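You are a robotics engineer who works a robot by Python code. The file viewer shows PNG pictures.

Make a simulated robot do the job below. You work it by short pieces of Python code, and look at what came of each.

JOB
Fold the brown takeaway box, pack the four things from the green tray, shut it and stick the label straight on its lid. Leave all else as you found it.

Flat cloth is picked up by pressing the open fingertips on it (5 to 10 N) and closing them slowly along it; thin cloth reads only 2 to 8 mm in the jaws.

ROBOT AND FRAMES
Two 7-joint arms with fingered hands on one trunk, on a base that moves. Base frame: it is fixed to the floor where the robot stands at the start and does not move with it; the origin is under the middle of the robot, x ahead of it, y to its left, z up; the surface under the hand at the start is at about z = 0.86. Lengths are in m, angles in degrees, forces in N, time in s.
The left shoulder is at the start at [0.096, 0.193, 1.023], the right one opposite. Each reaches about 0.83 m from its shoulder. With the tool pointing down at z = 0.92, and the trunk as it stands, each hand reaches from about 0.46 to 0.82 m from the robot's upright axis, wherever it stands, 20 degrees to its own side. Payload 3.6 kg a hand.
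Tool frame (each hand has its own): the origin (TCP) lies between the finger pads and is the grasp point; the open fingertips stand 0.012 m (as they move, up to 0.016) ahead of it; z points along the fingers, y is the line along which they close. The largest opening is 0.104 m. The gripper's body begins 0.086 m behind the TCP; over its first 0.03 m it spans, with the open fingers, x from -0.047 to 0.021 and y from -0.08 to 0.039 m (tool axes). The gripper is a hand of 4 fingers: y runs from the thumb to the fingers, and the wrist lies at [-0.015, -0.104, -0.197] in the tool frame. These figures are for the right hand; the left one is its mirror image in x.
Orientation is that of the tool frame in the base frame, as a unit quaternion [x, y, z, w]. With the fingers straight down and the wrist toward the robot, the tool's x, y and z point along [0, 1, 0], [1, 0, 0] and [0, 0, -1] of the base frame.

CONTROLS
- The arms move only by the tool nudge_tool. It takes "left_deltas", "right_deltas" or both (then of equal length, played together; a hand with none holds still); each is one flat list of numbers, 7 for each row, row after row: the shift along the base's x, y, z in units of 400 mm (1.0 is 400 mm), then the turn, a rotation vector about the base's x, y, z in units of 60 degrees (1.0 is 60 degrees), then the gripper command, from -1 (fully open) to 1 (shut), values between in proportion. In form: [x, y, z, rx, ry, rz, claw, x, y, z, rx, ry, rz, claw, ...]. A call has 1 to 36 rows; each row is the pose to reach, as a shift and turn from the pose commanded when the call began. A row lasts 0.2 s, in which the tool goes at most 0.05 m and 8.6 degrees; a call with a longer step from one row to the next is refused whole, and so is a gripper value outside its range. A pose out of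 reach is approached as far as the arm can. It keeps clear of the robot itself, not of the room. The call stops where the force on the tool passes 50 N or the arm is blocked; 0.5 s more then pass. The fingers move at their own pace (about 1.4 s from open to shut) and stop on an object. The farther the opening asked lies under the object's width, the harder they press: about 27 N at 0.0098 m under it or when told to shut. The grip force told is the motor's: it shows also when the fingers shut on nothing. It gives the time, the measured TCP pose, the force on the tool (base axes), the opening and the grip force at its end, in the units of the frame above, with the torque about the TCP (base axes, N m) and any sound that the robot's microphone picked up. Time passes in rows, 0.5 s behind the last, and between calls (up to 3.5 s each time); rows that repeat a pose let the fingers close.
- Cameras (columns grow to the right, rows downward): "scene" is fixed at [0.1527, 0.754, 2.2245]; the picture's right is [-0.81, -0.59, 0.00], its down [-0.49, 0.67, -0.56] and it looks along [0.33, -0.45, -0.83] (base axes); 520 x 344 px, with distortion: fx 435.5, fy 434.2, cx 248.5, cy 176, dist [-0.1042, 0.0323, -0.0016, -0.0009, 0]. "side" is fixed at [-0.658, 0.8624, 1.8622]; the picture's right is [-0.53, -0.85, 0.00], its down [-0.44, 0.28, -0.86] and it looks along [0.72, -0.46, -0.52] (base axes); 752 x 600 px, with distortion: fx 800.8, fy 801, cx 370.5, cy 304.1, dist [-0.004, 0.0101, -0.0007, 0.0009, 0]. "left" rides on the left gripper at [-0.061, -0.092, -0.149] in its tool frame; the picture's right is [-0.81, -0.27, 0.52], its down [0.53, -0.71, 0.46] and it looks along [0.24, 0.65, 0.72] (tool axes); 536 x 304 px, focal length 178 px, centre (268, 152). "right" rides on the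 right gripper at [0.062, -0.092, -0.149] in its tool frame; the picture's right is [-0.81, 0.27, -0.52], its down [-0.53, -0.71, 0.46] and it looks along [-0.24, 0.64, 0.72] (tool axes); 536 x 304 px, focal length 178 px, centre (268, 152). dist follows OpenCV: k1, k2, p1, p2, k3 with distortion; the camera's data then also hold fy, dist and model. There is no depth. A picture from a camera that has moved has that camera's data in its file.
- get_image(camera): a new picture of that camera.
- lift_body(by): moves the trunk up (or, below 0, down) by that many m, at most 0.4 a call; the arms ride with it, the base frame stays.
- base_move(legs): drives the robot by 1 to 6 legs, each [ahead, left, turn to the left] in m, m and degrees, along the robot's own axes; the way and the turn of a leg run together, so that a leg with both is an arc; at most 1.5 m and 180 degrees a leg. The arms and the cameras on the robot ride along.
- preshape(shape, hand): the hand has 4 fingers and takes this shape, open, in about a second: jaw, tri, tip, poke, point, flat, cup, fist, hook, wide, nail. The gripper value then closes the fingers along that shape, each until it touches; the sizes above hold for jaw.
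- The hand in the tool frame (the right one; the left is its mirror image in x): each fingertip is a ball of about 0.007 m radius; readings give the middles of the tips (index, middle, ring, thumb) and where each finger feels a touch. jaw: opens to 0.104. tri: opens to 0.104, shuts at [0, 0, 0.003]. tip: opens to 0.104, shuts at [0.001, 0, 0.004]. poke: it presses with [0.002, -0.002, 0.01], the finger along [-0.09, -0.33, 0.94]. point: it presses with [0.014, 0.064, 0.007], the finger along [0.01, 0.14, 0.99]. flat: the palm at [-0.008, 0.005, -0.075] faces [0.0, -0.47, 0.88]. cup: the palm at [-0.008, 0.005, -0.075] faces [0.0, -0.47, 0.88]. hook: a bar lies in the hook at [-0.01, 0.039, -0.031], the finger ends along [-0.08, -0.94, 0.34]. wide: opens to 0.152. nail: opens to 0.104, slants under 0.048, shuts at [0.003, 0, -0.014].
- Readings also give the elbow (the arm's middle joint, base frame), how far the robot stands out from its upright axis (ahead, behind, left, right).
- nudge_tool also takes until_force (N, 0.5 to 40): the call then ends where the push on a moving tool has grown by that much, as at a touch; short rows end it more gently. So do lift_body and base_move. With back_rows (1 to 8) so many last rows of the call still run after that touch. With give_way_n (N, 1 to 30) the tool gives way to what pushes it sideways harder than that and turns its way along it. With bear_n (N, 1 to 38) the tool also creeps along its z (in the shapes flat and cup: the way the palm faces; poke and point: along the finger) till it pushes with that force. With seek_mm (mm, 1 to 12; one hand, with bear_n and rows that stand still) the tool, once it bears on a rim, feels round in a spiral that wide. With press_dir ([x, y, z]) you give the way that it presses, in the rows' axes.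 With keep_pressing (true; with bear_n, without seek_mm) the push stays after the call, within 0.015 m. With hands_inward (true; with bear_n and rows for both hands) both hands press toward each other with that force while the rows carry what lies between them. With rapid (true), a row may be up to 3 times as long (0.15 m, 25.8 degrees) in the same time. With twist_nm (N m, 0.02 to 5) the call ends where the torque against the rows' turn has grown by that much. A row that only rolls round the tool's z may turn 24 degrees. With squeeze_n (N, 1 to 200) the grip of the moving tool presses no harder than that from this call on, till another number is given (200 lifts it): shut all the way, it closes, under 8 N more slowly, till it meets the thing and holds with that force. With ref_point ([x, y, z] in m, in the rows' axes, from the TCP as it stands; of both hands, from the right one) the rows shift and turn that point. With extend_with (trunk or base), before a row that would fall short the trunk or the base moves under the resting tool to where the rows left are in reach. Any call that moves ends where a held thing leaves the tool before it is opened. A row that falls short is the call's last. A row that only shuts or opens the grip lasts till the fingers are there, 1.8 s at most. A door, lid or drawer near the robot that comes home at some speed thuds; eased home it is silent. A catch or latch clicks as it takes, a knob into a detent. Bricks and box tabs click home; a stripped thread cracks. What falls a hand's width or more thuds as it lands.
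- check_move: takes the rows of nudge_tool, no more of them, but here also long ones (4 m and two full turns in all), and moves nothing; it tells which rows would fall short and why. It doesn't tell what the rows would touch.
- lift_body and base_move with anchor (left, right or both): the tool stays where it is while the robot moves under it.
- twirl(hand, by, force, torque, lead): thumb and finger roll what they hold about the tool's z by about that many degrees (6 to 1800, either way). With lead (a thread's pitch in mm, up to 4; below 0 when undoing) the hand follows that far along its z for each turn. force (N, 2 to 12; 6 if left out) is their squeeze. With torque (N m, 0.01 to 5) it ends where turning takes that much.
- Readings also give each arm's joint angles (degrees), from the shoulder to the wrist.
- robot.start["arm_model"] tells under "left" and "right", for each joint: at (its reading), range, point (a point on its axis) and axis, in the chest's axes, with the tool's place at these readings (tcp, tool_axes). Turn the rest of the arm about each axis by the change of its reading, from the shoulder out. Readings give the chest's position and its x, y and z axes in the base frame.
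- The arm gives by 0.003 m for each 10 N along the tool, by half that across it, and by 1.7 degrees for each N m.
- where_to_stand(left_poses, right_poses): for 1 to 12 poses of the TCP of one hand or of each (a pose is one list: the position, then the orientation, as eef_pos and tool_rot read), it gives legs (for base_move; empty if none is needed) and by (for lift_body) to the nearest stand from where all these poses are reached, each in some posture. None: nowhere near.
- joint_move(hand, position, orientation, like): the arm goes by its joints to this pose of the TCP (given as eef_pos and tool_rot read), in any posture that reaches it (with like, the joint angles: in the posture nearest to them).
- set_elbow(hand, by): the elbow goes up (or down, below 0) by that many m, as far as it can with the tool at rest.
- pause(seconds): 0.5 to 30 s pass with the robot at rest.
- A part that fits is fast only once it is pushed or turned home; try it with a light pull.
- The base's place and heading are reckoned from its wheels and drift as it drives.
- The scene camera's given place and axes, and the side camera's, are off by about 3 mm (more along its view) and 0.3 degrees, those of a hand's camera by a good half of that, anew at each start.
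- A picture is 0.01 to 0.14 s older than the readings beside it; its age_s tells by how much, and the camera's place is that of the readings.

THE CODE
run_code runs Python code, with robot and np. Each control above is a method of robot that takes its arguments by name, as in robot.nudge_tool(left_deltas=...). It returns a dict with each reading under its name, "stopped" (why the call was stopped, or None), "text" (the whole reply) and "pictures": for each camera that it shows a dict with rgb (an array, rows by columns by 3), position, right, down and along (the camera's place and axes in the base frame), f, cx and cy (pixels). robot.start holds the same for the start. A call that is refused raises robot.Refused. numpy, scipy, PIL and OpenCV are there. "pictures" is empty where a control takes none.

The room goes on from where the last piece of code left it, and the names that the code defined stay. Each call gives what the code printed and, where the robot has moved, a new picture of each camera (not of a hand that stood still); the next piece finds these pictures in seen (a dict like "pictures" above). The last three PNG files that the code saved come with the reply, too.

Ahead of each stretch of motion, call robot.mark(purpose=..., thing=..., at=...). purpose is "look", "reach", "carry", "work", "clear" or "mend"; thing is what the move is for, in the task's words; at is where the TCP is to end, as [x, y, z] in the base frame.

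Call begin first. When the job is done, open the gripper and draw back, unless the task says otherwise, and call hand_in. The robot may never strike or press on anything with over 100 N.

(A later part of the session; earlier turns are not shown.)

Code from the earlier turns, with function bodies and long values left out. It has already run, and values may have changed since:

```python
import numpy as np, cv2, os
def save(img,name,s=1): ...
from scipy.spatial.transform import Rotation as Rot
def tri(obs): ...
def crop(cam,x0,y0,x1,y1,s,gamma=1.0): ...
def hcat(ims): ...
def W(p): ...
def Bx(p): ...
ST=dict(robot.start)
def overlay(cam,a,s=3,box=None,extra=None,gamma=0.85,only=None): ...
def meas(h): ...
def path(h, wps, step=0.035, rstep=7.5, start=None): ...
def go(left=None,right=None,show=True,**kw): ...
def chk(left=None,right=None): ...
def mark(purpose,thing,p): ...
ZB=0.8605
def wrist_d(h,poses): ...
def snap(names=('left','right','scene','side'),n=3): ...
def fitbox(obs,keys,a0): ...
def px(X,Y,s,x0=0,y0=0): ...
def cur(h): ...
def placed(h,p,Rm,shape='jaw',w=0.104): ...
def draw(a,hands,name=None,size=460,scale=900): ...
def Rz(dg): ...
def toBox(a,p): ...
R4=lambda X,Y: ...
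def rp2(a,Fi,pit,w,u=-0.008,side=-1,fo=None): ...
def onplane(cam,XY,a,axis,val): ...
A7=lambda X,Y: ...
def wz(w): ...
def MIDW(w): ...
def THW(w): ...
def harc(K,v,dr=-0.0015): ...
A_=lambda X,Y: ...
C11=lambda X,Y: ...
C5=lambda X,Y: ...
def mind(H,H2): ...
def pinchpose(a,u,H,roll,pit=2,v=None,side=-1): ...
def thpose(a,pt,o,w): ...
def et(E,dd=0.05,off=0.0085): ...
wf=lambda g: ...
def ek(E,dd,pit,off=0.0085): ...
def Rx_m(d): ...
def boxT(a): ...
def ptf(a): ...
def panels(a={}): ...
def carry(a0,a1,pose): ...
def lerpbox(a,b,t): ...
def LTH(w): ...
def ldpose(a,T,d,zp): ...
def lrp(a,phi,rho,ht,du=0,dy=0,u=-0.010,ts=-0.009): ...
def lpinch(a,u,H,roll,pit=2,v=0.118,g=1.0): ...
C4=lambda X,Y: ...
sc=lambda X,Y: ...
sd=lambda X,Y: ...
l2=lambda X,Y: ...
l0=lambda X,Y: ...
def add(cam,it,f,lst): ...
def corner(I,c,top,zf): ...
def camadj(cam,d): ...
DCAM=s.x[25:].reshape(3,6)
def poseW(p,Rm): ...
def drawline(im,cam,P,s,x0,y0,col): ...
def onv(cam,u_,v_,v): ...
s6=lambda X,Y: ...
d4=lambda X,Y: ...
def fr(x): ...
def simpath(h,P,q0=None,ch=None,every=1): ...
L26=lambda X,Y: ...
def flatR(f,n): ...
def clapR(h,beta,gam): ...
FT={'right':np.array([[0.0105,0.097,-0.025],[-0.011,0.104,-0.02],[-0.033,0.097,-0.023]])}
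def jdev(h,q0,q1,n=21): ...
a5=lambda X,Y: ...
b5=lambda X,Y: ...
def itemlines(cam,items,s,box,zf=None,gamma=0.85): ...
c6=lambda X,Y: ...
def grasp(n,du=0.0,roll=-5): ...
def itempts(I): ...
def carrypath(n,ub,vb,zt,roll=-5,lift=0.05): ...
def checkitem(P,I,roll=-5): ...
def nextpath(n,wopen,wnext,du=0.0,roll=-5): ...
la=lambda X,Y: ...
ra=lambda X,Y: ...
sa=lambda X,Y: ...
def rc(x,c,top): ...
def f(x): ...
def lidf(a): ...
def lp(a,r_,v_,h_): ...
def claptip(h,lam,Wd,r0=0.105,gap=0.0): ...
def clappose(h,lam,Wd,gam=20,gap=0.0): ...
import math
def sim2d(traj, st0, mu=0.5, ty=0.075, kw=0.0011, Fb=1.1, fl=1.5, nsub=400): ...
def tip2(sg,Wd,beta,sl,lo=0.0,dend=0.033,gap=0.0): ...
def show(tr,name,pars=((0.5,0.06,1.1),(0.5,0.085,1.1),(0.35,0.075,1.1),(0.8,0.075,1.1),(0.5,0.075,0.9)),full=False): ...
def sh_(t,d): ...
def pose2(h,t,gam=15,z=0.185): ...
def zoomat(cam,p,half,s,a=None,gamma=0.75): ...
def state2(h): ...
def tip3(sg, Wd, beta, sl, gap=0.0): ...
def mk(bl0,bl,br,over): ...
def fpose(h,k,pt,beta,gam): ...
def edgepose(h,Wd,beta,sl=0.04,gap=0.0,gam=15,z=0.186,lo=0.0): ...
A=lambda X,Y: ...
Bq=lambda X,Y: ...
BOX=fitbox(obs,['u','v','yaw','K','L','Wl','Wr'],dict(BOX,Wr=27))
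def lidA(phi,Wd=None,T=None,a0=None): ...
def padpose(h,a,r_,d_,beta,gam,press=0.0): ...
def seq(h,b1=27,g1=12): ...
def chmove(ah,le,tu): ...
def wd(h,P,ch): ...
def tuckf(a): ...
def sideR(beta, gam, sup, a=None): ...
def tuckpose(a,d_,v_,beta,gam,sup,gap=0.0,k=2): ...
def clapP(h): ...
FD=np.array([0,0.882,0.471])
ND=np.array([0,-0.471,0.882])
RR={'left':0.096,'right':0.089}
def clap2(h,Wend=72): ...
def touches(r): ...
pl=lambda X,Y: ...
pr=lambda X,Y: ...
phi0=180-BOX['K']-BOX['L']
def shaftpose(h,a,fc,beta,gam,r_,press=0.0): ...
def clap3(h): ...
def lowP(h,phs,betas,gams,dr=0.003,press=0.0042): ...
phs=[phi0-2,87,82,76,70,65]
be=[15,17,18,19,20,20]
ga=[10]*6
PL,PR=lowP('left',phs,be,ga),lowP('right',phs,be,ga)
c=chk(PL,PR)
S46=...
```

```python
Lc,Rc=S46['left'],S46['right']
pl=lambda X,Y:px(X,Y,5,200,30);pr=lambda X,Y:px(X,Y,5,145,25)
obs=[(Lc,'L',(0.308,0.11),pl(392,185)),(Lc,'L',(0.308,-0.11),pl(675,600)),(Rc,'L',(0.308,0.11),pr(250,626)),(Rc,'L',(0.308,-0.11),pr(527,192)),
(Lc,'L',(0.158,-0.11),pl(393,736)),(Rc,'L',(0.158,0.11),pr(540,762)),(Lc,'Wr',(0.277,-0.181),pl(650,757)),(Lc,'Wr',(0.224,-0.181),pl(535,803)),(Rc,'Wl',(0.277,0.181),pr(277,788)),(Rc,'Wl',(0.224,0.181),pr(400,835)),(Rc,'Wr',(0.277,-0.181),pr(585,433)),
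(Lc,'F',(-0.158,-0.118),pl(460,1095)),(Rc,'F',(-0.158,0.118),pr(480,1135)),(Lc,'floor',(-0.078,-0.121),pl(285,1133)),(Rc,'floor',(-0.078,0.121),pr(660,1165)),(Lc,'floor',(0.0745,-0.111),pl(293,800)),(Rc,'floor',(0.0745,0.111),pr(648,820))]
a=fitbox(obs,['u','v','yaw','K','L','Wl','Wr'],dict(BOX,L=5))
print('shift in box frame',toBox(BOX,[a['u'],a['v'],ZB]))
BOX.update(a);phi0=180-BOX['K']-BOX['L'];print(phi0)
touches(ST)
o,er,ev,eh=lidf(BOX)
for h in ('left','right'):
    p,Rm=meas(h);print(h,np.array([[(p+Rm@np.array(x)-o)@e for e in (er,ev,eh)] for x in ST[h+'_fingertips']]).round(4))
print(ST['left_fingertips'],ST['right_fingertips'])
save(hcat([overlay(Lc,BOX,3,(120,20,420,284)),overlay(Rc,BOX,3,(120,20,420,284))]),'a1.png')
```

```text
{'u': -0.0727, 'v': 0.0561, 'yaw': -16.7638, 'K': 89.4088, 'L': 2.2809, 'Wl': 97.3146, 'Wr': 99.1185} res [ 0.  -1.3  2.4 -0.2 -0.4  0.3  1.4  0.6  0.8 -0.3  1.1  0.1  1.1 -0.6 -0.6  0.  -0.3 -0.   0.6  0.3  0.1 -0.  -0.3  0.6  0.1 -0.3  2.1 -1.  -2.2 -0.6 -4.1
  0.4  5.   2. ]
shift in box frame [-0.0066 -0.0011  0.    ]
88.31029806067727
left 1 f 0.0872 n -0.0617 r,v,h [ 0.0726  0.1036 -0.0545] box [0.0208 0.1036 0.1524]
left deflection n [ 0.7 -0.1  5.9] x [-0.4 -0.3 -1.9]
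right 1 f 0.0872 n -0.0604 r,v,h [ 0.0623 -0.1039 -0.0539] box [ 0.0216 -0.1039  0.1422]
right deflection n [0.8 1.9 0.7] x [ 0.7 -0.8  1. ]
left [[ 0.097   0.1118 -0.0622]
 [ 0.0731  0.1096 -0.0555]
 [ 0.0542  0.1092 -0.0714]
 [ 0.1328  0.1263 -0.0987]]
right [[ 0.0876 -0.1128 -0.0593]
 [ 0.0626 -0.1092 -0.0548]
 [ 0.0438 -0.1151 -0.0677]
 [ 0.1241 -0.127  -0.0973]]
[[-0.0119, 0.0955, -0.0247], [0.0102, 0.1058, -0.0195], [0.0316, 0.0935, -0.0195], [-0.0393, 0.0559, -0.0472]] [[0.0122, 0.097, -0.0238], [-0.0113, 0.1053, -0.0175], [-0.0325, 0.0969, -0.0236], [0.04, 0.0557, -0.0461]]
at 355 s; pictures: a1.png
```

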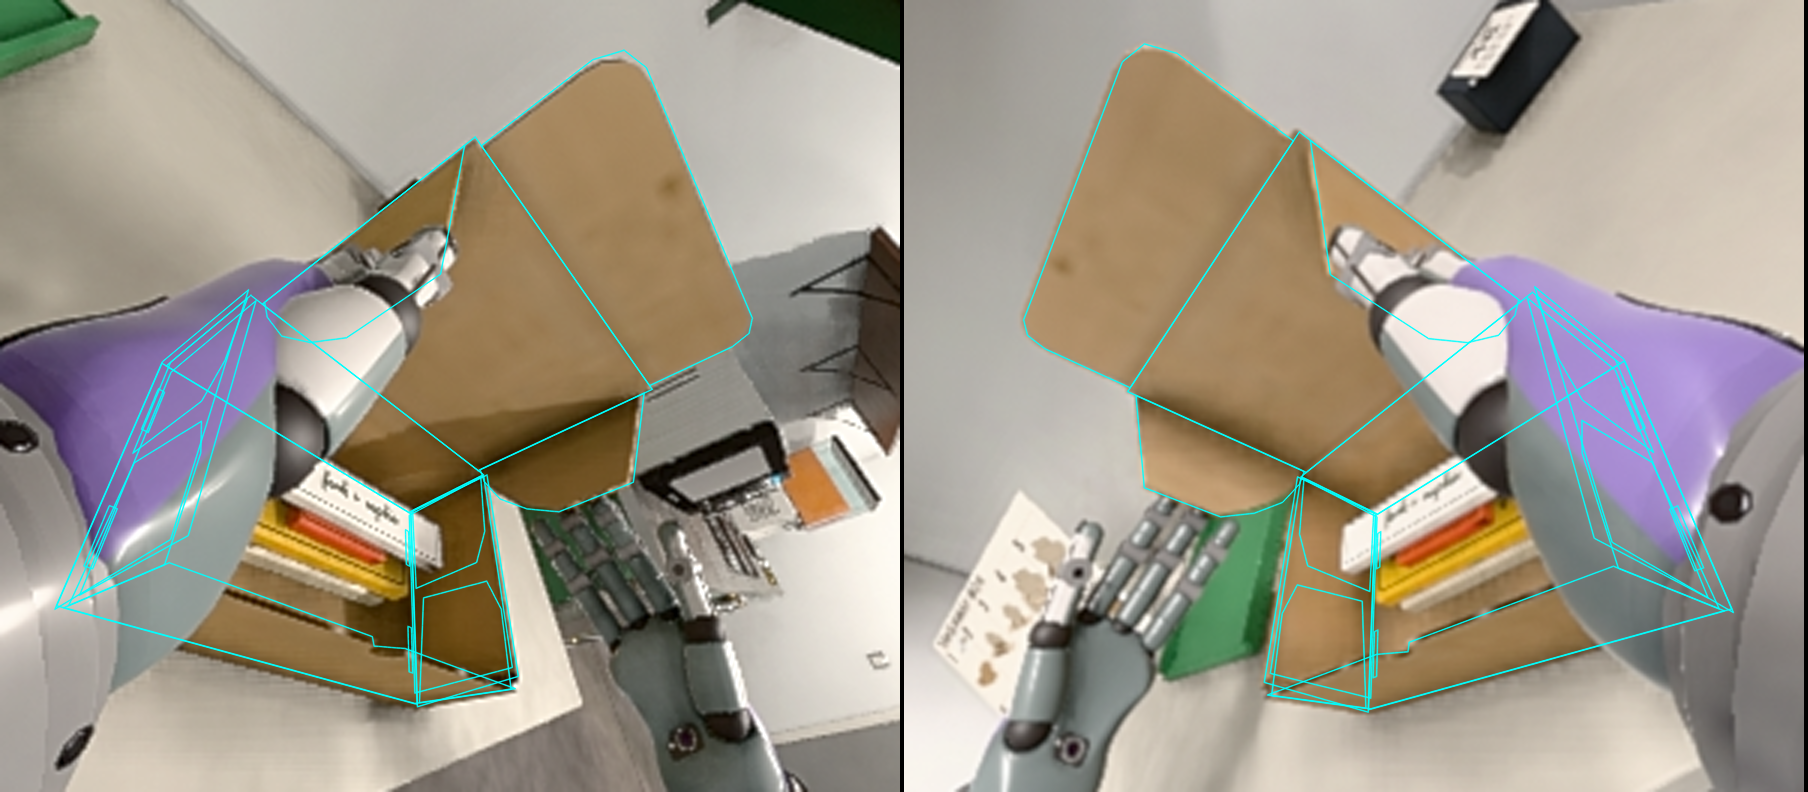

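```python
def clapR2(h,beta,gam,pron=0.0,a=None):
    Rm=Rz((a or BOX)['yaw']-BOX['yaw'])@clapR(h,beta,gam);f=Rm@FD;f=f/np.linalg.norm(f)
    return Rot.from_rotvec(f*math.radians(pron)*(1 if h=='left' else -1)).as_matrix()@Rm
def tp(h,a,r_,v_,h_,beta,gam,pron=0.0,k=1):
    Rm=clapR2(h,beta,gam,pron,a);return lp(a,r_,v_*(1 if h=='left' else -1),h_)-Rm@FT[h][k],Rm,-1
A1=dict(BOX,K=88,L=1.5);A2=dict(BOX,K=86.3,L=0.7)
def regrip(h):
    w=[tp(h,A1,0.080 if h=='left' else 0.074,0.135,-0.040,6,13,8),tp(h,A2,0.087,0.147,-0.020,-7,19,3),tp(h,A2,0.095,0.148,0.003,-9,25,0),tp(h,A2,0.095,0.125,0.001,-9,25,0)]
    return path(h,w,step=0.012,rstep=5.5)
PL,PR=regrip('left'),regrip('right');print(len(PL),len(PR))
o,er,ev,eh=lidf(A2)
for h,P in (('left',PL),('right',PR)):
    for p,Rm,g in P[::2]+P[-1:]: print(h,np.array([[(p+Rm@x-o)@e for e in (er,ev,eh)] for x in FT[h]]).round(3).tolist())
def lowP2(h,phs,K=90,dr=0.0015,v_=0.113):
    P=[]
    for ph in phs:
        a=lidA(ph,96,a0=dict(BOX,K=K));gam=max(25-(93-ph),-3);beta=np.interp(ph,[44,60],[7,-9])
        P.append(tp(h,a,0.095-dr,v_,0.001,beta,gam))
    return P
phs=[88,81,74,67,60,53,46,42]
c=chk(PL+lowP2('left',phs),PR+lowP2('right',phs))
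for h,P in (('left',PL),('right',PR)): print(wrist_d(h,P+lowP2(h,phs)));simpath(h,P+lowP2(h,phs),every=3)
ims=[draw(lidA(93,88,a0=A2),[placed(h,*P[-1][:2],'flat') for h,P in (('left',PL),('right',PR))])]
for ph in (60,42): ims.append(draw(lidA(ph,96,a0=dict(BOX,K=90)),[placed(h,*lowP2(h,[ph])[0][:2],'flat') for h in ('left','right')]))
save(np.vstack(ims),'c.png')
```

```text
14 14
left [[0.093, 0.121, -0.067], [0.07, 0.119, -0.059], [0.049, 0.124, -0.071]]
left [[0.102, 0.133, -0.053], [0.078, 0.135, -0.046], [0.057, 0.14, -0.059]]
left [[0.105, 0.139, -0.041], [0.082, 0.141, -0.035], [0.061, 0.143, -0.049]]
left [[0.109, 0.144, -0.03], [0.085, 0.145, -0.025], [0.065, 0.146, -0.04]]
left [[0.113, 0.147, -0.018], [0.089, 0.147, -0.014], [0.07, 0.146, -0.03]]
left [[0.117, 0.148, -0.005], [0.093, 0.148, -0.003], [0.075, 0.146, -0.019]]
left [[0.119, 0.137, 0.0], [0.095, 0.136, 0.002], [0.077, 0.134, -0.015]]
left [[0.119, 0.125, -0.001], [0.095, 0.125, 0.001], [0.077, 0.122, -0.016]]
right [[0.087, -0.119, -0.065], [0.064, -0.118, -0.057], [0.042, -0.123, -0.069]]
right [[0.096, -0.133, -0.053], [0.072, -0.135, -0.046], [0.051, -0.14, -0.058]]
right [[0.102, -0.139, -0.041], [0.078, -0.141, -0.035], [0.058, -0.143, -0.049]]
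right [[0.108, -0.144, -0.029], [0.084, -0.145, -0.025], [0.064, -0.146, -0.04]]
right [[0.113, -0.147, -0.018], [0.089, -0.147, -0.014], [0.07, -0.146, -0.03]]
right [[0.117, -0.148, -0.005], [0.093, -0.148, -0.003], [0.075, -0.146, -0.019]]
right [[0.119, -0.137, 0.0], [0.095, -0.136, 0.002], [0.077, -0.134, -0.015]]
right [[0.119, -0.125, -0.001], [0.095, -0.125, 0.001], [0.077, -0.122, -0.016]]
every row is in reach
left fingertips at the last pose, as now bent (base frame): [[0.436, -0.126, 1.028], [0.445, -0.134, 1.006], [0.435, -0.132, 0.984], [0.401, -0.094, 1.053]]
right fingertips at the last pose, as now bent (base frame): [[0.308, -0.315, 1.027], [0.319, -0.318, 1.004], [0.311, -0.315, 0.982], [0.266, -0.292, 1.052]]
[0.374 0.364 0.354 0.352 0.35  0.348 0.347 0.347 0.349 0.352 0.356 0.359 0.358 0.357 0.349 0.351 0.362 0.38  0.385 0.386 0.394 0.397]
0 [-0.117  0.149  1.038] [  7.  44. -21. 115.  84. -20.  47.] err 0.0 elbow [-0.43  0.54  1.07]
3 [-0.088  0.139  1.047] [  5.  26. -10. 120.  45. -37.  71.] err 0.0 elbow [-0.45  0.47  1.02]
6 [-0.063  0.128  1.059] [  8.  17. -10. 121.  29. -45.  85.] err 0.0 elbow [-0.45  0.42  1.01]
9 [-0.039  0.12   1.073] [ 14.  16. -12. 120.  22. -51.  95.] err 0.0 elbow [-0.42  0.4   1.01]
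12 [-0.028  0.105  1.082] [ 19.  14. -14. 119.  19. -56. 101.] err 0.0 elbow [-0.4   0.39  1.01]
15 [-0.068  0.091  1.064] [  7.  13. -18. 120.   8. -36. 100.] err 0.0 elbow [-0.46  0.4   1.  ]
18 [-0.103  0.101  1.03 ] [ -3.  12. -18. 112.   5.  -4.  91.] err 0.0 elbow [-0.51  0.4   1.  ]
21 [-0.137  0.135  1.011] [  2.  39. -30. 109.  22.  11.  96.] err 0.0 elbow [-0.46  0.52  1.05]
[0.344 0.335 0.328 0.326 0.325 0.325 0.325 0.326 0.328 0.331 0.334 0.338 0.339 0.341 0.339 0.343 0.356 0.375 0.381 0.375 0.375 0.378]
0 [-0.159  0.004  1.032] [  2.  40. -24. 122.  27. -16.  98.] err 0.0 elbow [-0.61 -0.23  1.06]
3 [-0.132 -0.005  1.042] [  1.  23. -15. 126.  17. -36.  94.] err 0.0 elbow [-0.61 -0.15  1.01]
6 [-0.104 -0.009  1.058] [  4.  13. -14. 126.   7. -46. 100.] err 0.0 elbow [-0.58 -0.1   1.  ]
9 [-0.08  -0.016  1.073] [ 10.  11. -16. 125.   3. -54. 107.] err 0.0 elbow [-0.55 -0.1   1.  ]
12 [-0.063 -0.009  1.082] [ 15.   9. -17. 123.   2. -59. 112.] err 0.0 elbow [-0.52 -0.09  1.  ]
15 [-0.088  0.025  1.064] [  5.   7. -22. 122. -15. -39. 114.] err 0.0 elbow [-0.57 -0.07  0.99]
18 [-0.123  0.036  1.03 ] [ -9.  -3. -15. 113. -26.  -4. 107.] err 0.0 elbow [-0.63 -0.    1.  ]
21 [-0.17   0.026  1.011] [ -8.  22. -20. 114.   1.   3. 102.] err 0.0 elbow [-0.65 -0.13  1.02]
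at 355 s; pictures: scene, side, c.png
```

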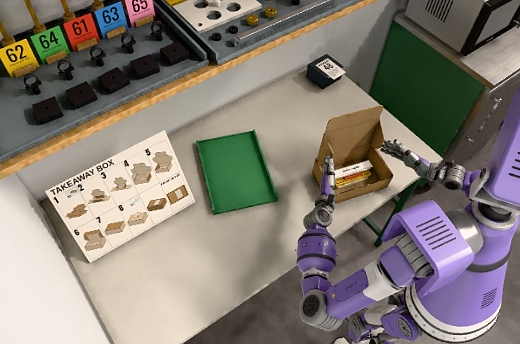

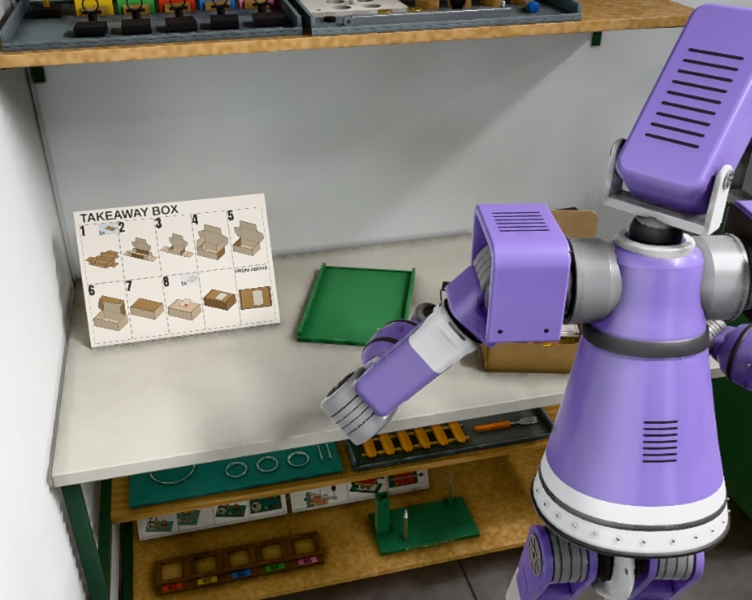

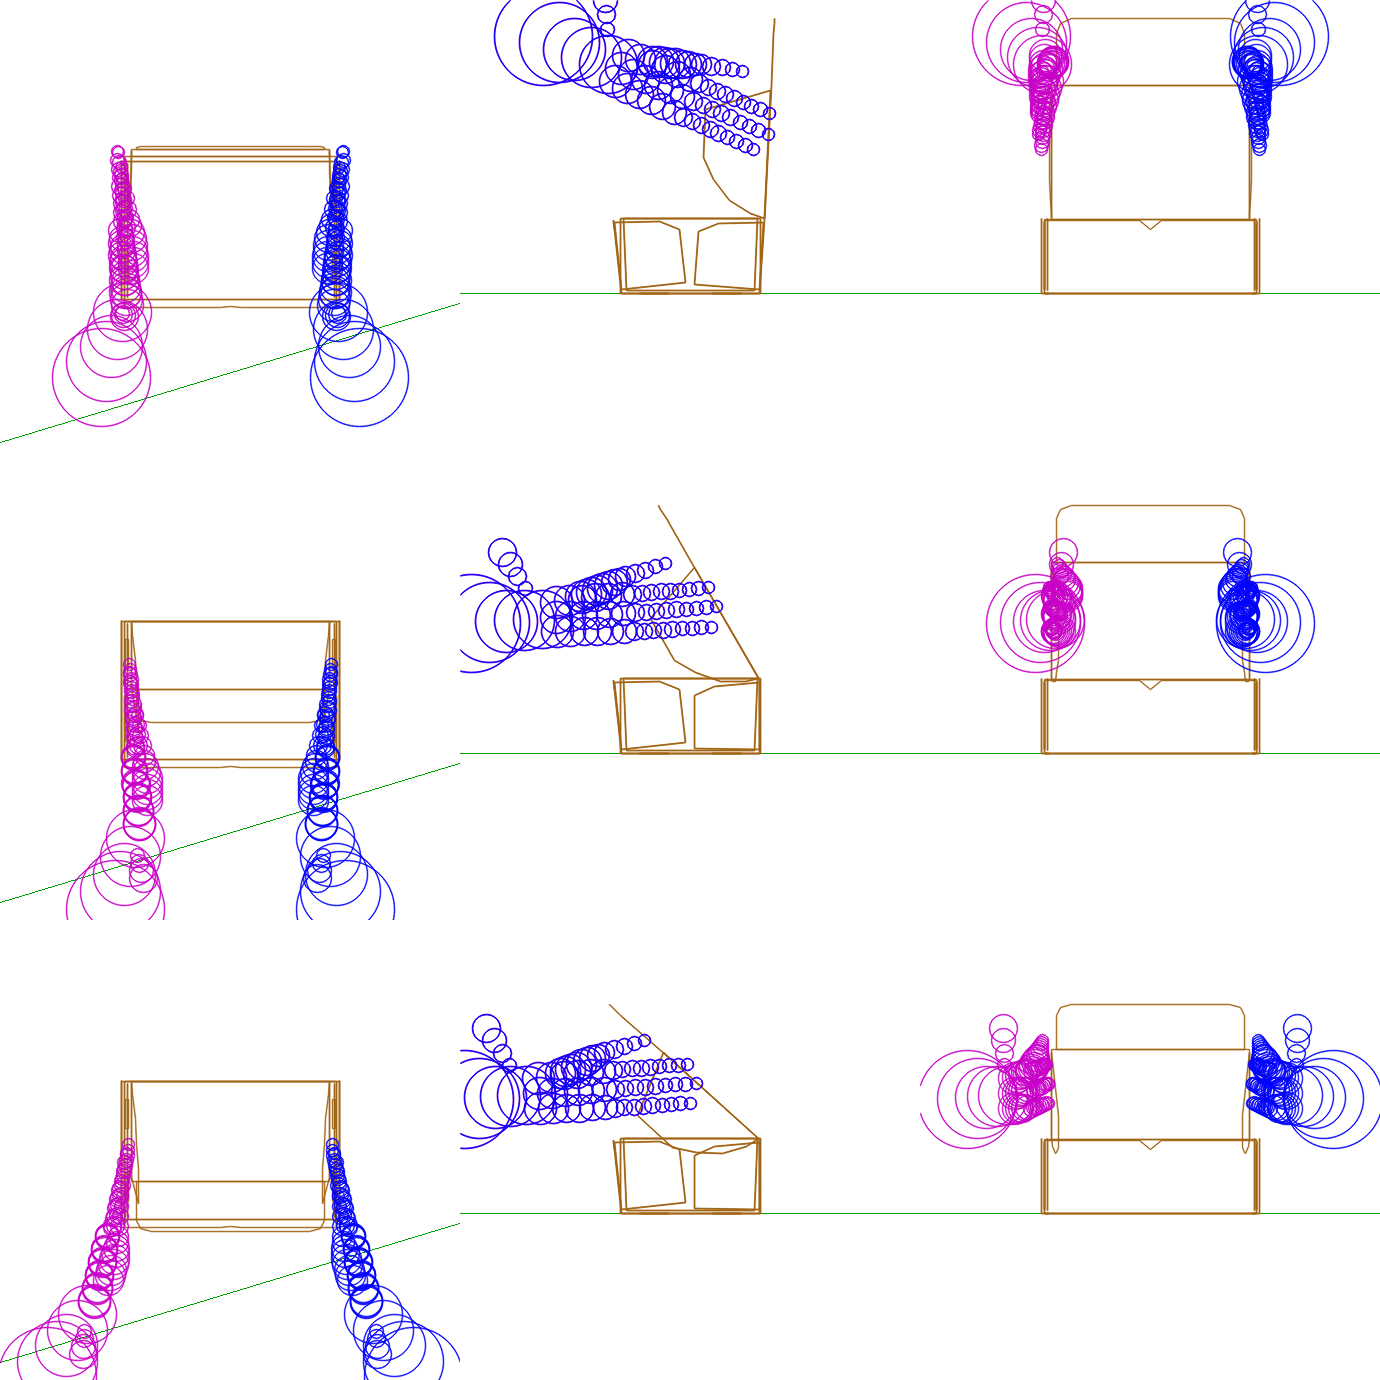

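```python
mark('mend','lid of the takeaway box',PR[-1][0])
r=go(left=PL,right=PR)
BOX.update(K=86.3,L=0.7,Wl=86,Wr=86);touches(r)
S47=snap()
save(hcat([overlay(S47['left'],BOX,3,(120,20,420,304)),overlay(S47['right'],BOX,3,(120,20,420,304))]),'a1.png')
save(zoomat(camadj(S47['scene'],DCAM[0]),[-0.05,0.05,0.98],70,7,BOX),'s.png')
```

```text
t 358.7 stopped: None
  left B [-0.0346  0.0923  1.0839] y [ 0.86  0.36 -0.37] z [ 0.31 -0.93 -0.2 ] F_B [-0.2  1.7  0.4] w 0.0961 gf 0.0 q [17.9, 10.9, -14.2, 118.8, 16.7, -56.8, 99.9]
  right B [-0.0605  0.0013  1.0817] y [ 0.52 -0.77 -0.37] z [ 0.77  0.61 -0.2 ] F_B [-0.8 -0.2 -0.4] w 0.0 gf 0.1 q [17.0, 12.3, -21.9, 122.2, -1.0, -59.0, 117.6]
  > left_touch: [-, -, [0.0317, 0.077, -0.0258], -]
  > right_touch: [-, -, [-0.0321, 0.0574, -0.0545], -]
  > left joints allow a turn about the tool's z of: [350.0, -110.0]
  > right joints allow a turn about the tool's z of: [100.0, -330.0]
left 2 f 0.0558 n -0.0590 r,v,h [ 0.0883  0.1099 -0.033 ] box [0.0534 0.1099 0.1713]
left deflection n [ 0.7 -0.2  3.6] x [-0.4  0.7 -0.9]
right 2 f 0.0250 n -0.0751 r,v,h [ 0.0971 -0.1246 -0.062 ] box [ 0.0249 -0.1246  0.1816]
right deflection n [ 0.6 -1.2 -0.1] x [-0.1 -0.9  0. ]
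at 359 s; pictures: scene, right, left, side, a1.png, s.png
```

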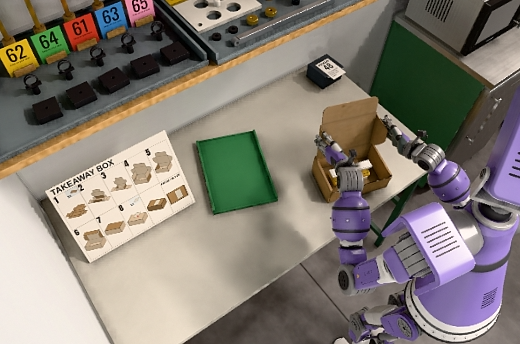

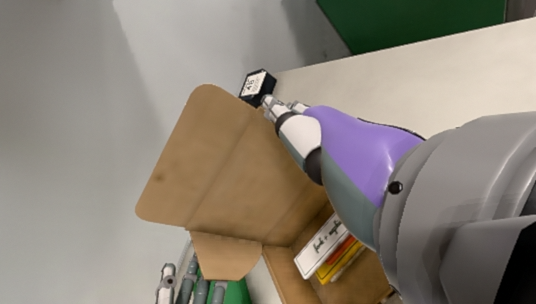

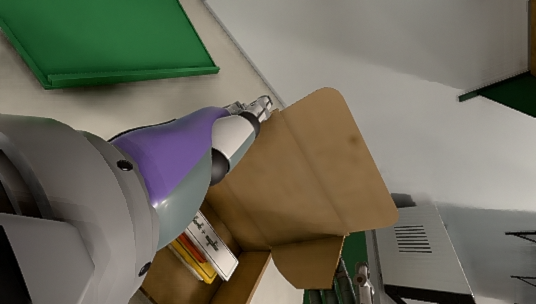

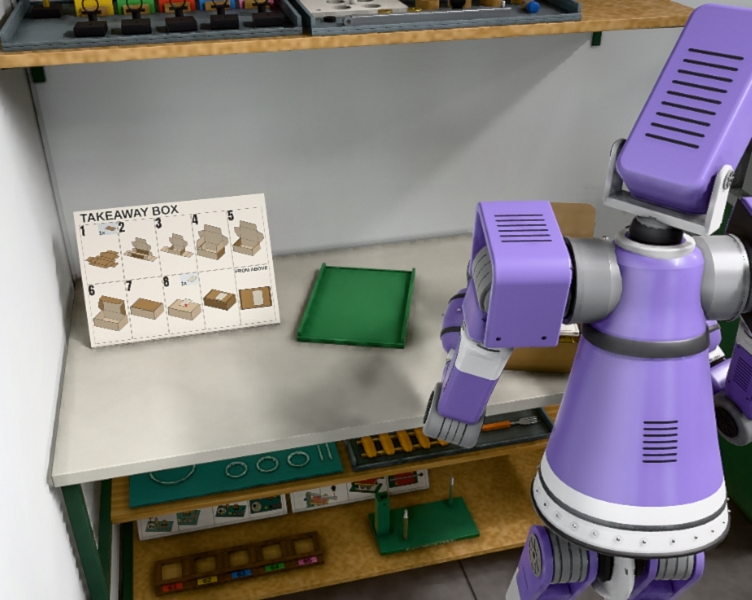

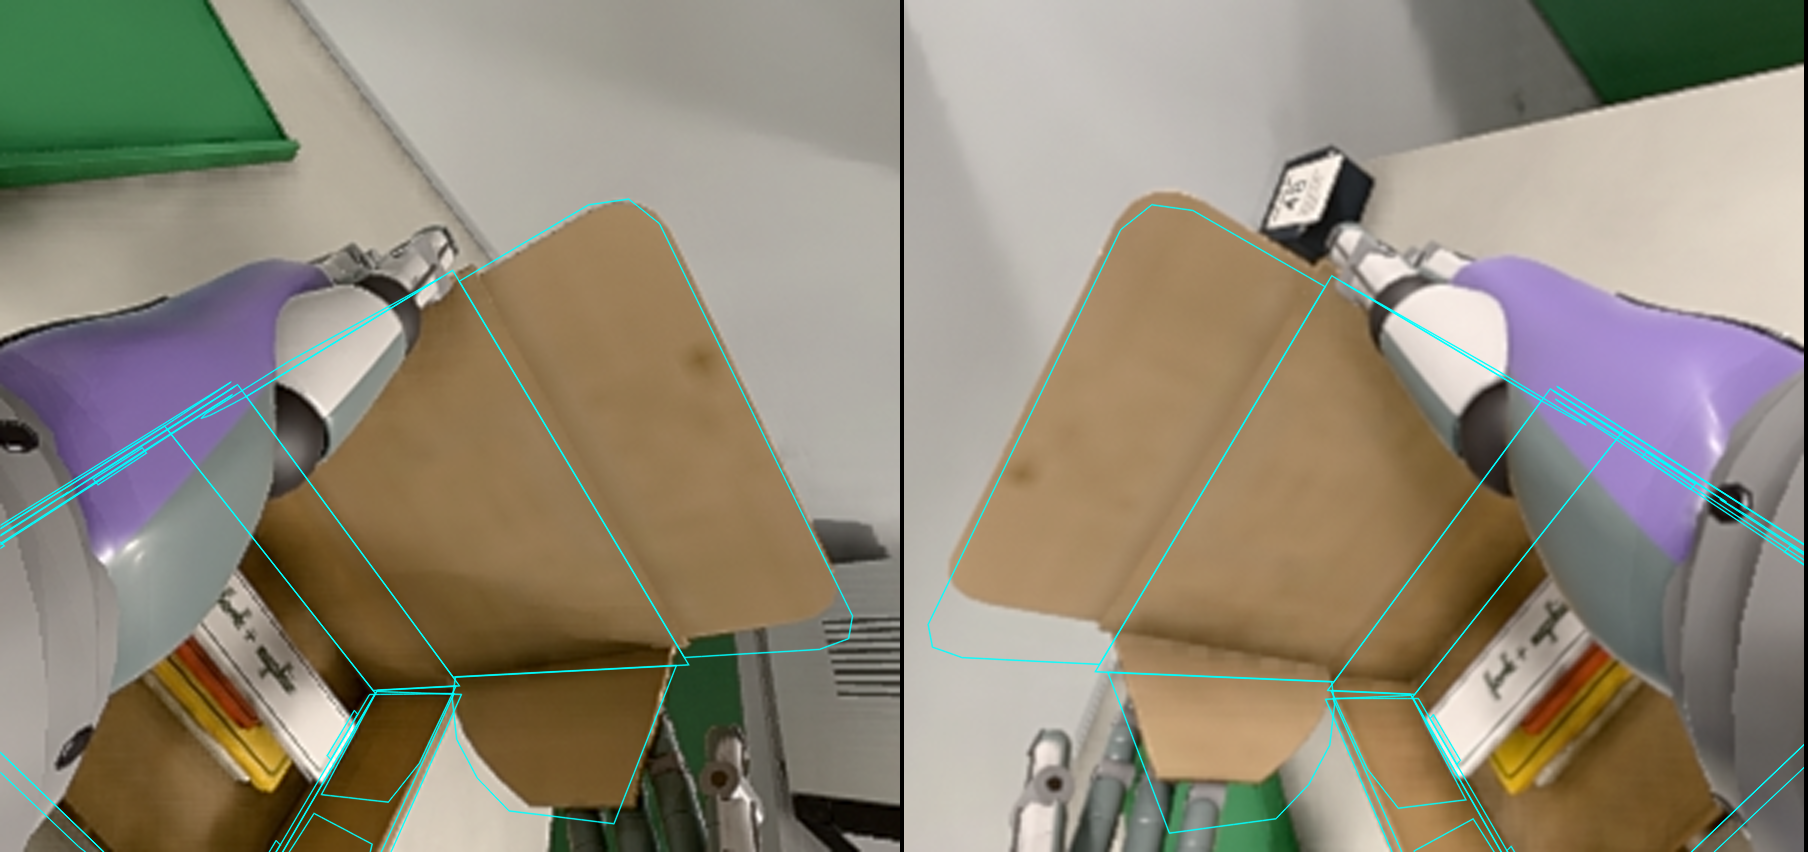

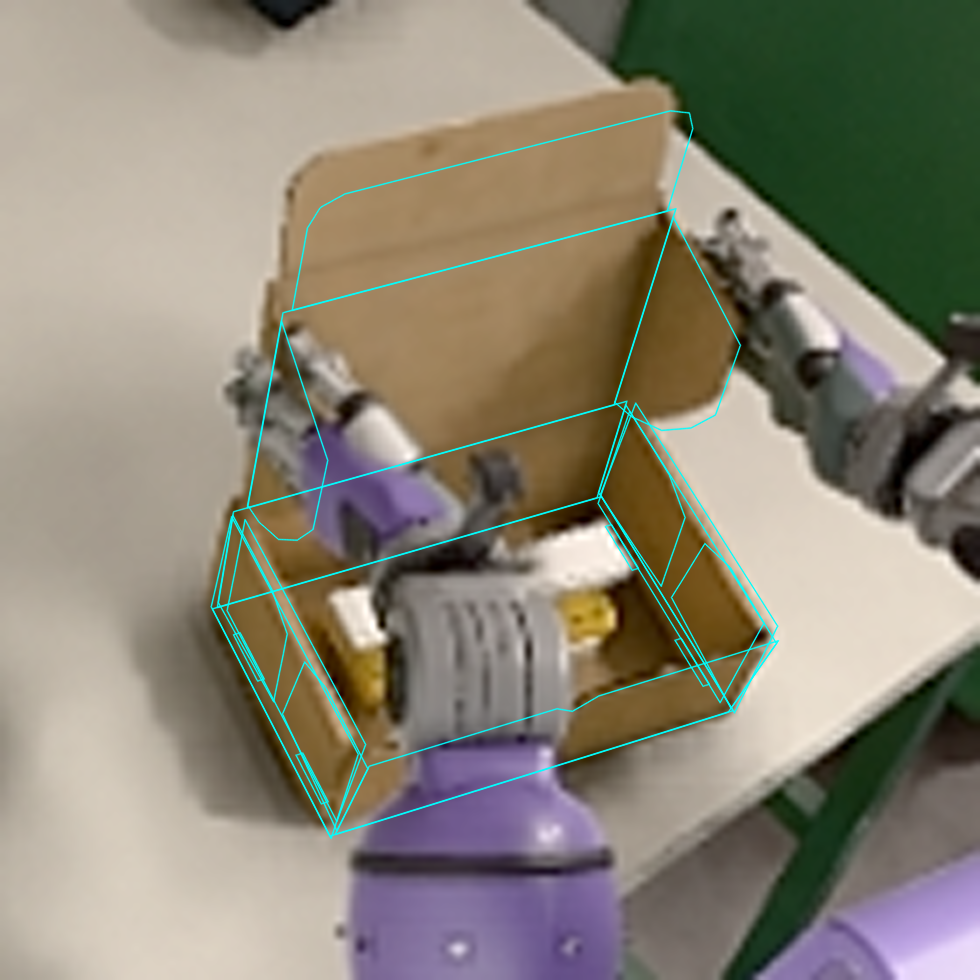

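```python
save(crop(S47['left'],130,80,410,304,5,0.7),'l.png');save(crop(S47['right'],125,70,405,304,5,0.7),'r.png')
SC=camadj(S47['scene'],DCAM[0]);save(crop(SC,295,88,410,210,9,0.7),'s.png')
```

```text
at 359 s; pictures: l.png, r.png, s.png
```

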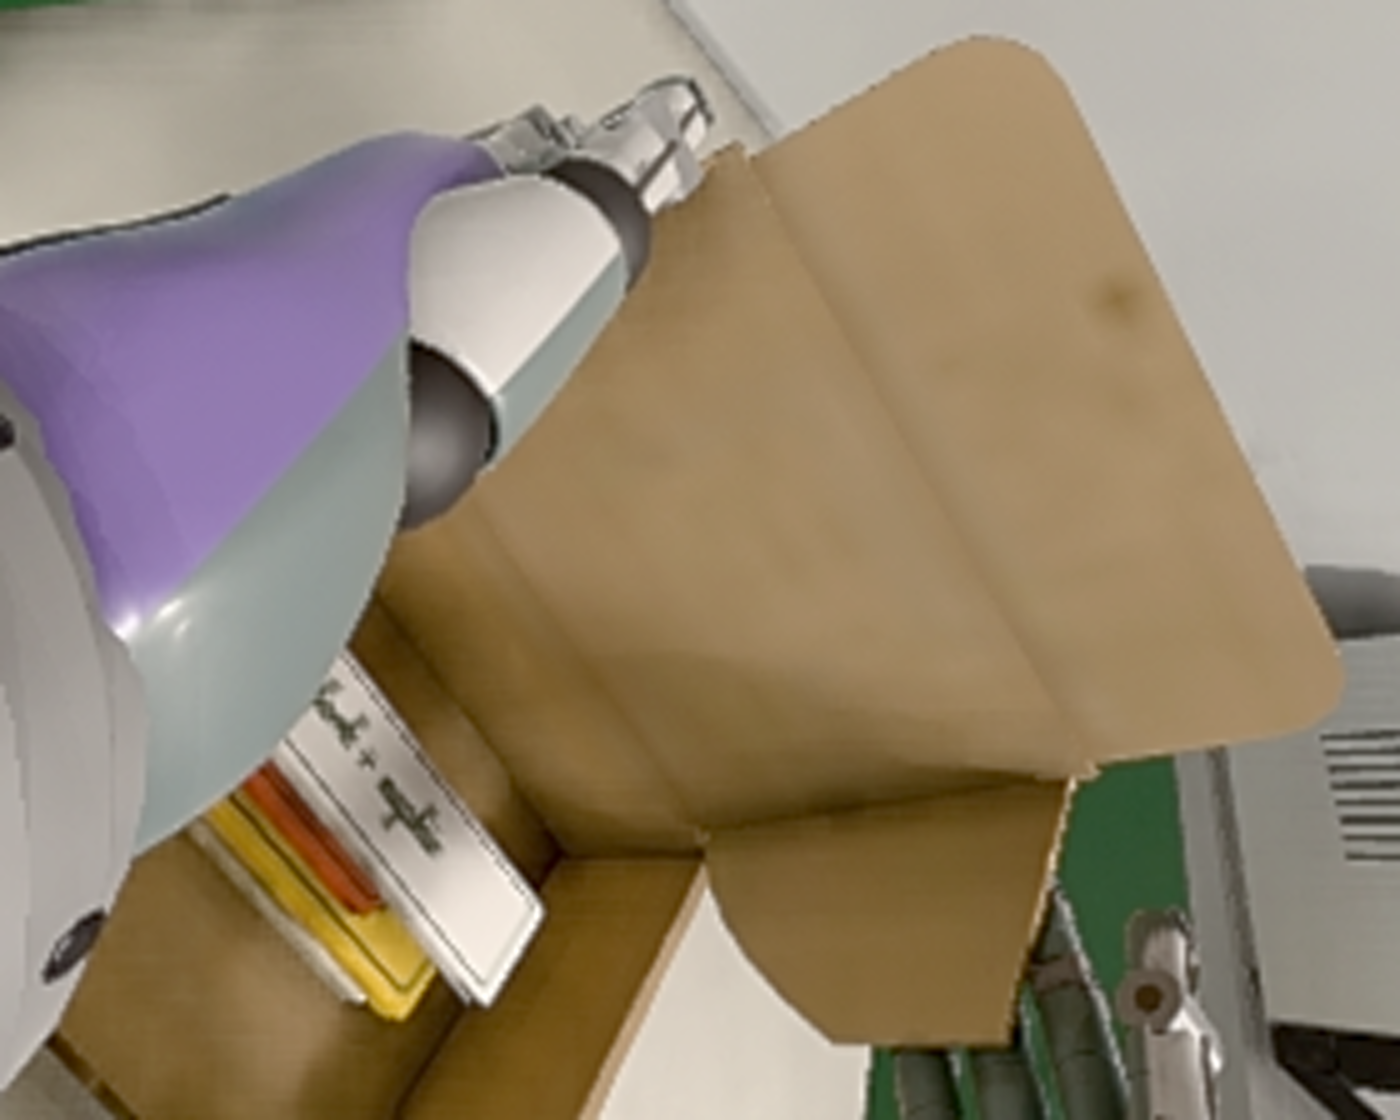

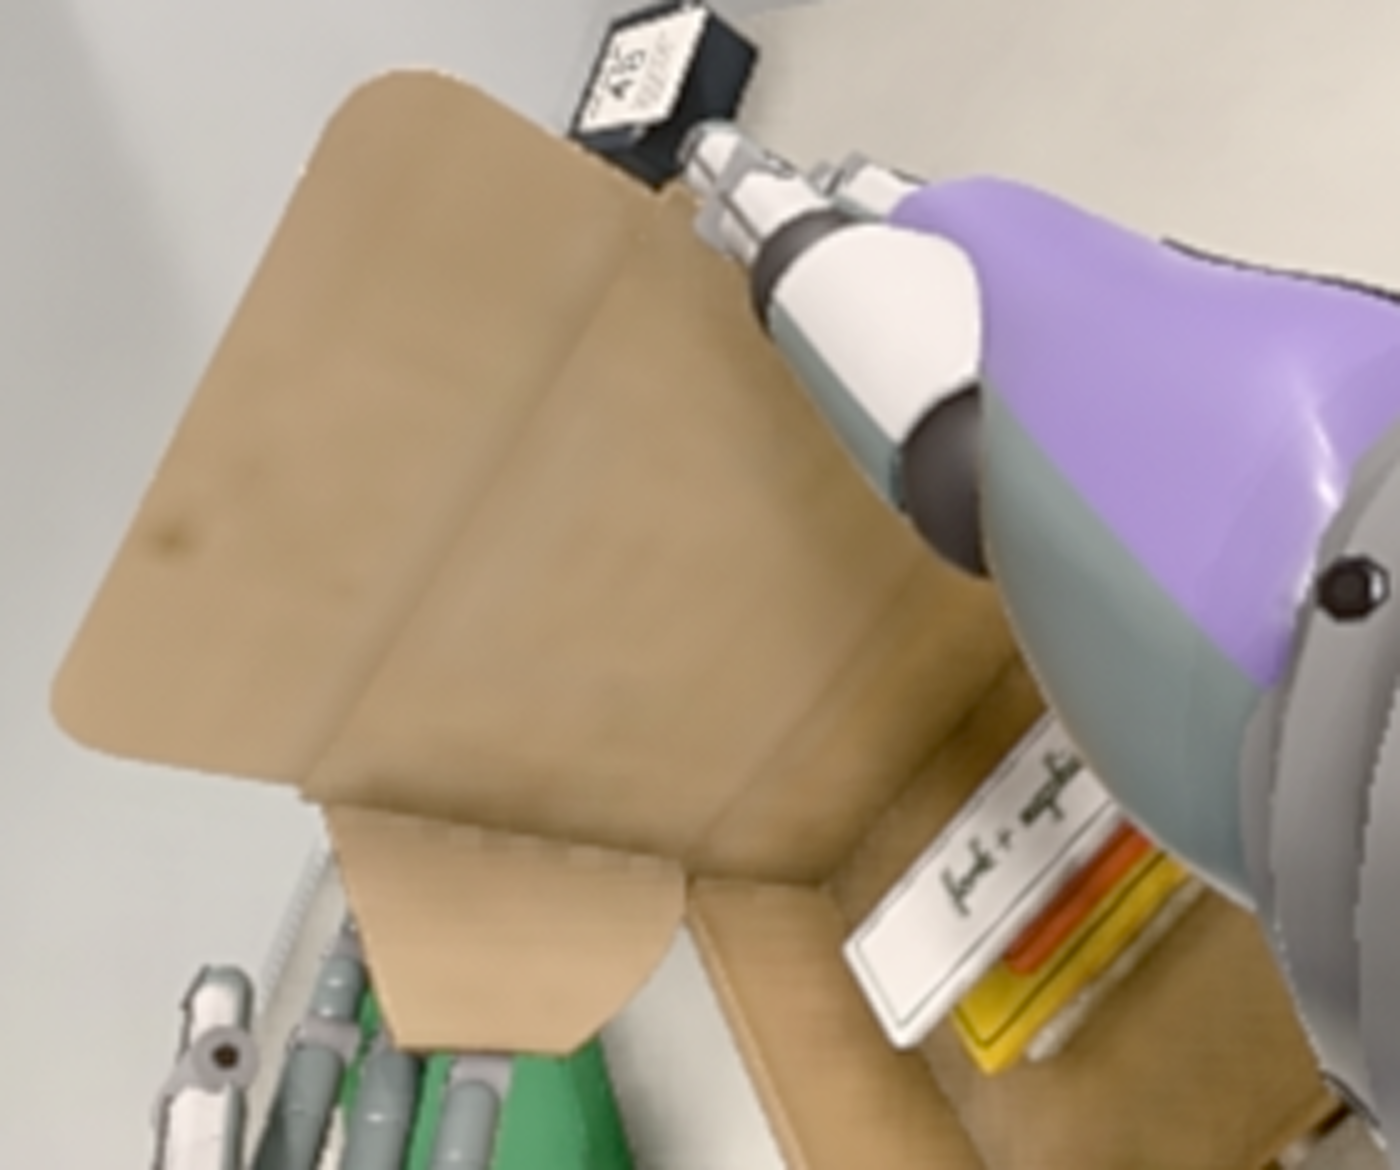

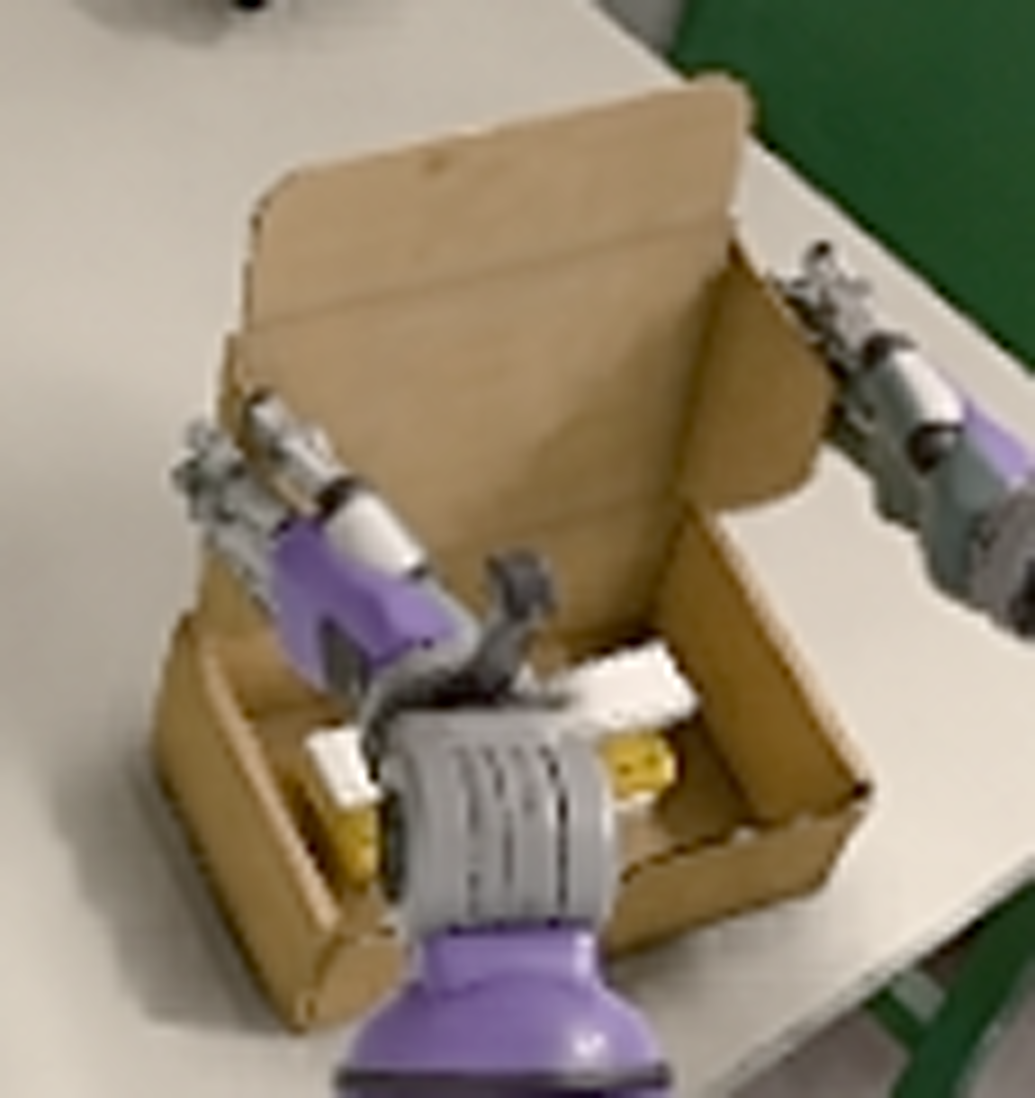

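```python
def boxT(a):
    Rt=Rx_m(a.get('tilt',0));piv=np.array([0,-0.121,0]);Ry=Rz(a.get('yaw',0))
    Rp=Rot.from_euler('y',a.get('pitch',0),degrees=True).as_matrix();pv=np.array([0.078,0,0])
    return Ry@Rp@Rt,np.array([a.get('u',0),a.get('v',0),ZB+a.get('z',0)])+Ry@(Rp@(piv-Rt@piv-pv)+pv)
Lc,Rc=S47['left'],S47['right']
pl=lambda X,Y:px(X,Y,5,130,80);pr=lambda X,Y:px(X,Y,5,125,70);ps=lambda X,Y:px(X,Y,9,295,88)
obs=[(Lc,'L',(0.308,0.11),pl(740,145)),(Lc,'L',(0.308,-0.11),pl(1097,772)),(Rc,'L',(0.308,0.11),pr(300,795)),(Rc,'L',(0.308,-0.11),pr(672,185)),
(Lc,'L',(0.158,-0.11),pl(700,830)),(Rc,'L',(0.158,0.11),pr(685,862)),(Lc,'Wr',(0.277,-0.181),pl(1010,1047)),(Lc,'Wr',(0.224,-0.181),pl(835,1045)),(Rc,'Wl',(0.277,0.181),pr(397,1050)),(Rc,'Wl',(0.224,0.181),pr(567,1057)),
(Lc,'floor',(0.0745,-0.111),pl(560,855)),(Rc,'floor',(0.0745,0.111),pr(828,885)),(Lc,'floor',(-0.0745,-0.111),pl(398,1110)),
(SC,'floor',(-0.078,0.121),ps(300,1035)),(SC,'floor',(0.078,0.121),ps(152,745)),(SC,'floor',(-0.078,-0.121),ps(822,888)),(SC,'F',(-0.158,-0.118),ps(870,797)),(SC,'L',(0.308,0.11),ps(230,337)),(SC,'L',(0.308,-0.11),ps(738,215))]
a=fitbox(obs,['u','v','yaw','pitch','tilt','L','Wl','Wr'],dict(BOX,pitch=2))
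a=fitbox(obs,['u','v','yaw','pitch','L','Wl','Wr'],dict(BOX,pitch=2))
print('shift in box frame',toBox(BOX,[a['u'],a['v'],ZB]))
B0=dict(BOX);BOX.update(a)
touches(ST)
o,er,ev,eh=lidf(BOX)
for h in ('left','right'):
    p,Rm=meas(h);print(h,np.array([[(p+Rm@np.array(x)-o)@e for e in (er,ev,eh)] for x in ST[h+'_fingertips']]).round(4))
```

```text
{'u': -0.0517, 'v': 0.0434, 'yaw': -15.8761, 'pitch': -12.4746, 'tilt': 0.3482, 'L': -16.3544, 'Wl': 86.6343, 'Wr': 80.4247} res [  0.2   1.9   1.5  -0.9   0.3   2.8   0.6  -3.3   3.8  -1.8   1.9   0.9   2.6  -2.9   2.8  -2.7   1.3   2.2   3.    1.1   7.1 -10.7  -2.2  -7.2 -13.5   9.2
  -1.5   0.1  -0.7  -4.   -3.8  -1.6  -1.    2.5   1.5   0.6   0.2  -1. ]
{'u': -0.0516, 'v': 0.0429, 'yaw': -16.0728, 'pitch': -12.3643, 'L': -16.1688, 'Wl': 85.4363, 'Wr': 79.9283} res [ -0.6   1.8   1.3  -1.1   1.    2.6   0.4  -2.9   3.8  -1.7   2.2   0.4   2.5  -2.9   2.8  -2.7   1.4   2.4   2.9   1.1   7.3 -10.4  -1.9  -7.8 -13.4   9.5
  -1.6   0.   -0.7  -4.   -3.7  -1.6  -1.    2.5   1.2   0.7   0.1  -0.9]
shift in box frame [ 0.0241 -0.0066  0.    ]
left 2 f 0.0558 n -0.0590 r,v,h [ 0.0859  0.1162 -0.0451] box [0.0308 0.1162 0.1713]
left deflection n [ 0.7 -0.2  3.6] x [-0.4  0.7 -0.9]
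right 2 f 0.0250 n -0.0751 r,v,h [ 0.092  -0.118  -0.0776] box [-0.0006 -0.118   0.1816]
right deflection n [ 0.6 -1.2 -0.1] x [-0.1 -0.9  0. ]
left [[ 0.1222  0.1287 -0.0174]
 [ 0.0965  0.1293 -0.0127]
 [ 0.0789  0.1233 -0.0271]
 [ 0.1632  0.126  -0.0519]]
right [[ 0.1188 -0.1204 -0.0172]
 [ 0.094  -0.1215 -0.0146]
 [ 0.076  -0.1176 -0.0305]
 [ 0.1601 -0.1154 -0.0527]]
at 359 s; pictures: none, as the robot has not moved
```

```python
BOX.clear();BOX.update(B0)
for n,l,r_ in [('TL',(740,145),(300,795)),('TR',(1097,772),(672,185)),('spot',(1118,297),(170,537))]:
    p,res=tri([(Lc,*pl(*l)),(Rc,*pr(*r_))]);print(n,toBox(BOX,Bx(p)).round(4),res)
obs2=obs[:12]+obs[13:]
for ks in (['u','v','yaw','pitch','tilt','L','Wl','Wr'],['u','v','yaw','pitch','K','L','Wl','Wr'],['u','v','yaw','pitch','Wl','Wr']):
    a=fitbox(obs2,ks,dict(BOX,pitch=2))
print('shift in box frame',toBox(BOX,[a['u'],a['v'],ZB]))
save(hcat([overlay(Lc,a,3,(120,60,420,304)),overlay(Rc,a,3,(120,60,420,304))]),'a1.png');save(overlay(SC,a,8,(295,88,410,210)),'s.png')
```

```text
TL [0.1122 0.1057 0.2288] [array([ 0.5, -0.3]), array([0.5, 0.2])]
TR [ 0.1047 -0.1123  0.2292] [array([ 0.3, -0.2]), array([0.4, 0.2])]
spot [0.1192 0.0278 0.293 ] [array([ 0.9, -0.4]), array([0.9, 0.3])]
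{'u': -0.0707, 'v': 0.0567, 'yaw': -19.1034, 'pitch': 1.8946, 'tilt': -0.157, 'L': -2.6518, 'Wl': 88.4385, 'Wr': 79.6696} res [-0.1 -1.4  0.5  0.8 -0.1  1.   0.7  0.4  1.5  0.5  0.4  0.1  0.6 -0.4 -0.1 -0.  -1.  -0.1  0.2 -0.6 -0.1 -0.5  1.1 -0.1 -0.6 -0.   0.1 -0.5  0.3  0.4  0.8
 -0.4 -0.2 -0.3  0.2  0.4]
{'u': -0.0711, 'v': 0.0569, 'yaw': -18.9764, 'pitch': 1.6438, 'K': 85.6466, 'L': -2.1022, 'Wl': 88.6987, 'Wr': 79.6493} res [ 0.3 -1.4  0.6  0.9 -0.4  1.1  0.8  0.2  1.5  0.3  0.1  0.1  0.6 -0.4 -0.  -0.2 -1.  -0.1  0.2 -0.6 -0.2 -0.5  1.   0.2 -0.6  0.1  0.1 -0.4  0.3  0.5  0.9
 -0.3 -0.1 -0.3  0.3  0.4]
{'u': -0.0722, 'v': 0.058, 'yaw': -19.1675, 'pitch': 4.4041, 'Wl': 87.9368, 'Wr': 78.3942} res [ 0.2 -1.6  0.5  1.1 -0.4  1.2  0.9  0.5  1.6 -0.4 -0.2 -0.7  0.2  0.1 -0.2 -0.2 -0.9  0.1  0.  -0.9 -0.7  0.   1.1  0.7 -0.4 -0.8  0.1 -0.2  0.8 -0.2  1.
 -1.9 -0.2 -0.3  0.3  0.5]
shift in box frame [-0.      0.0019  0.    ]
at 359 s; pictures: a1.png, s.png
```

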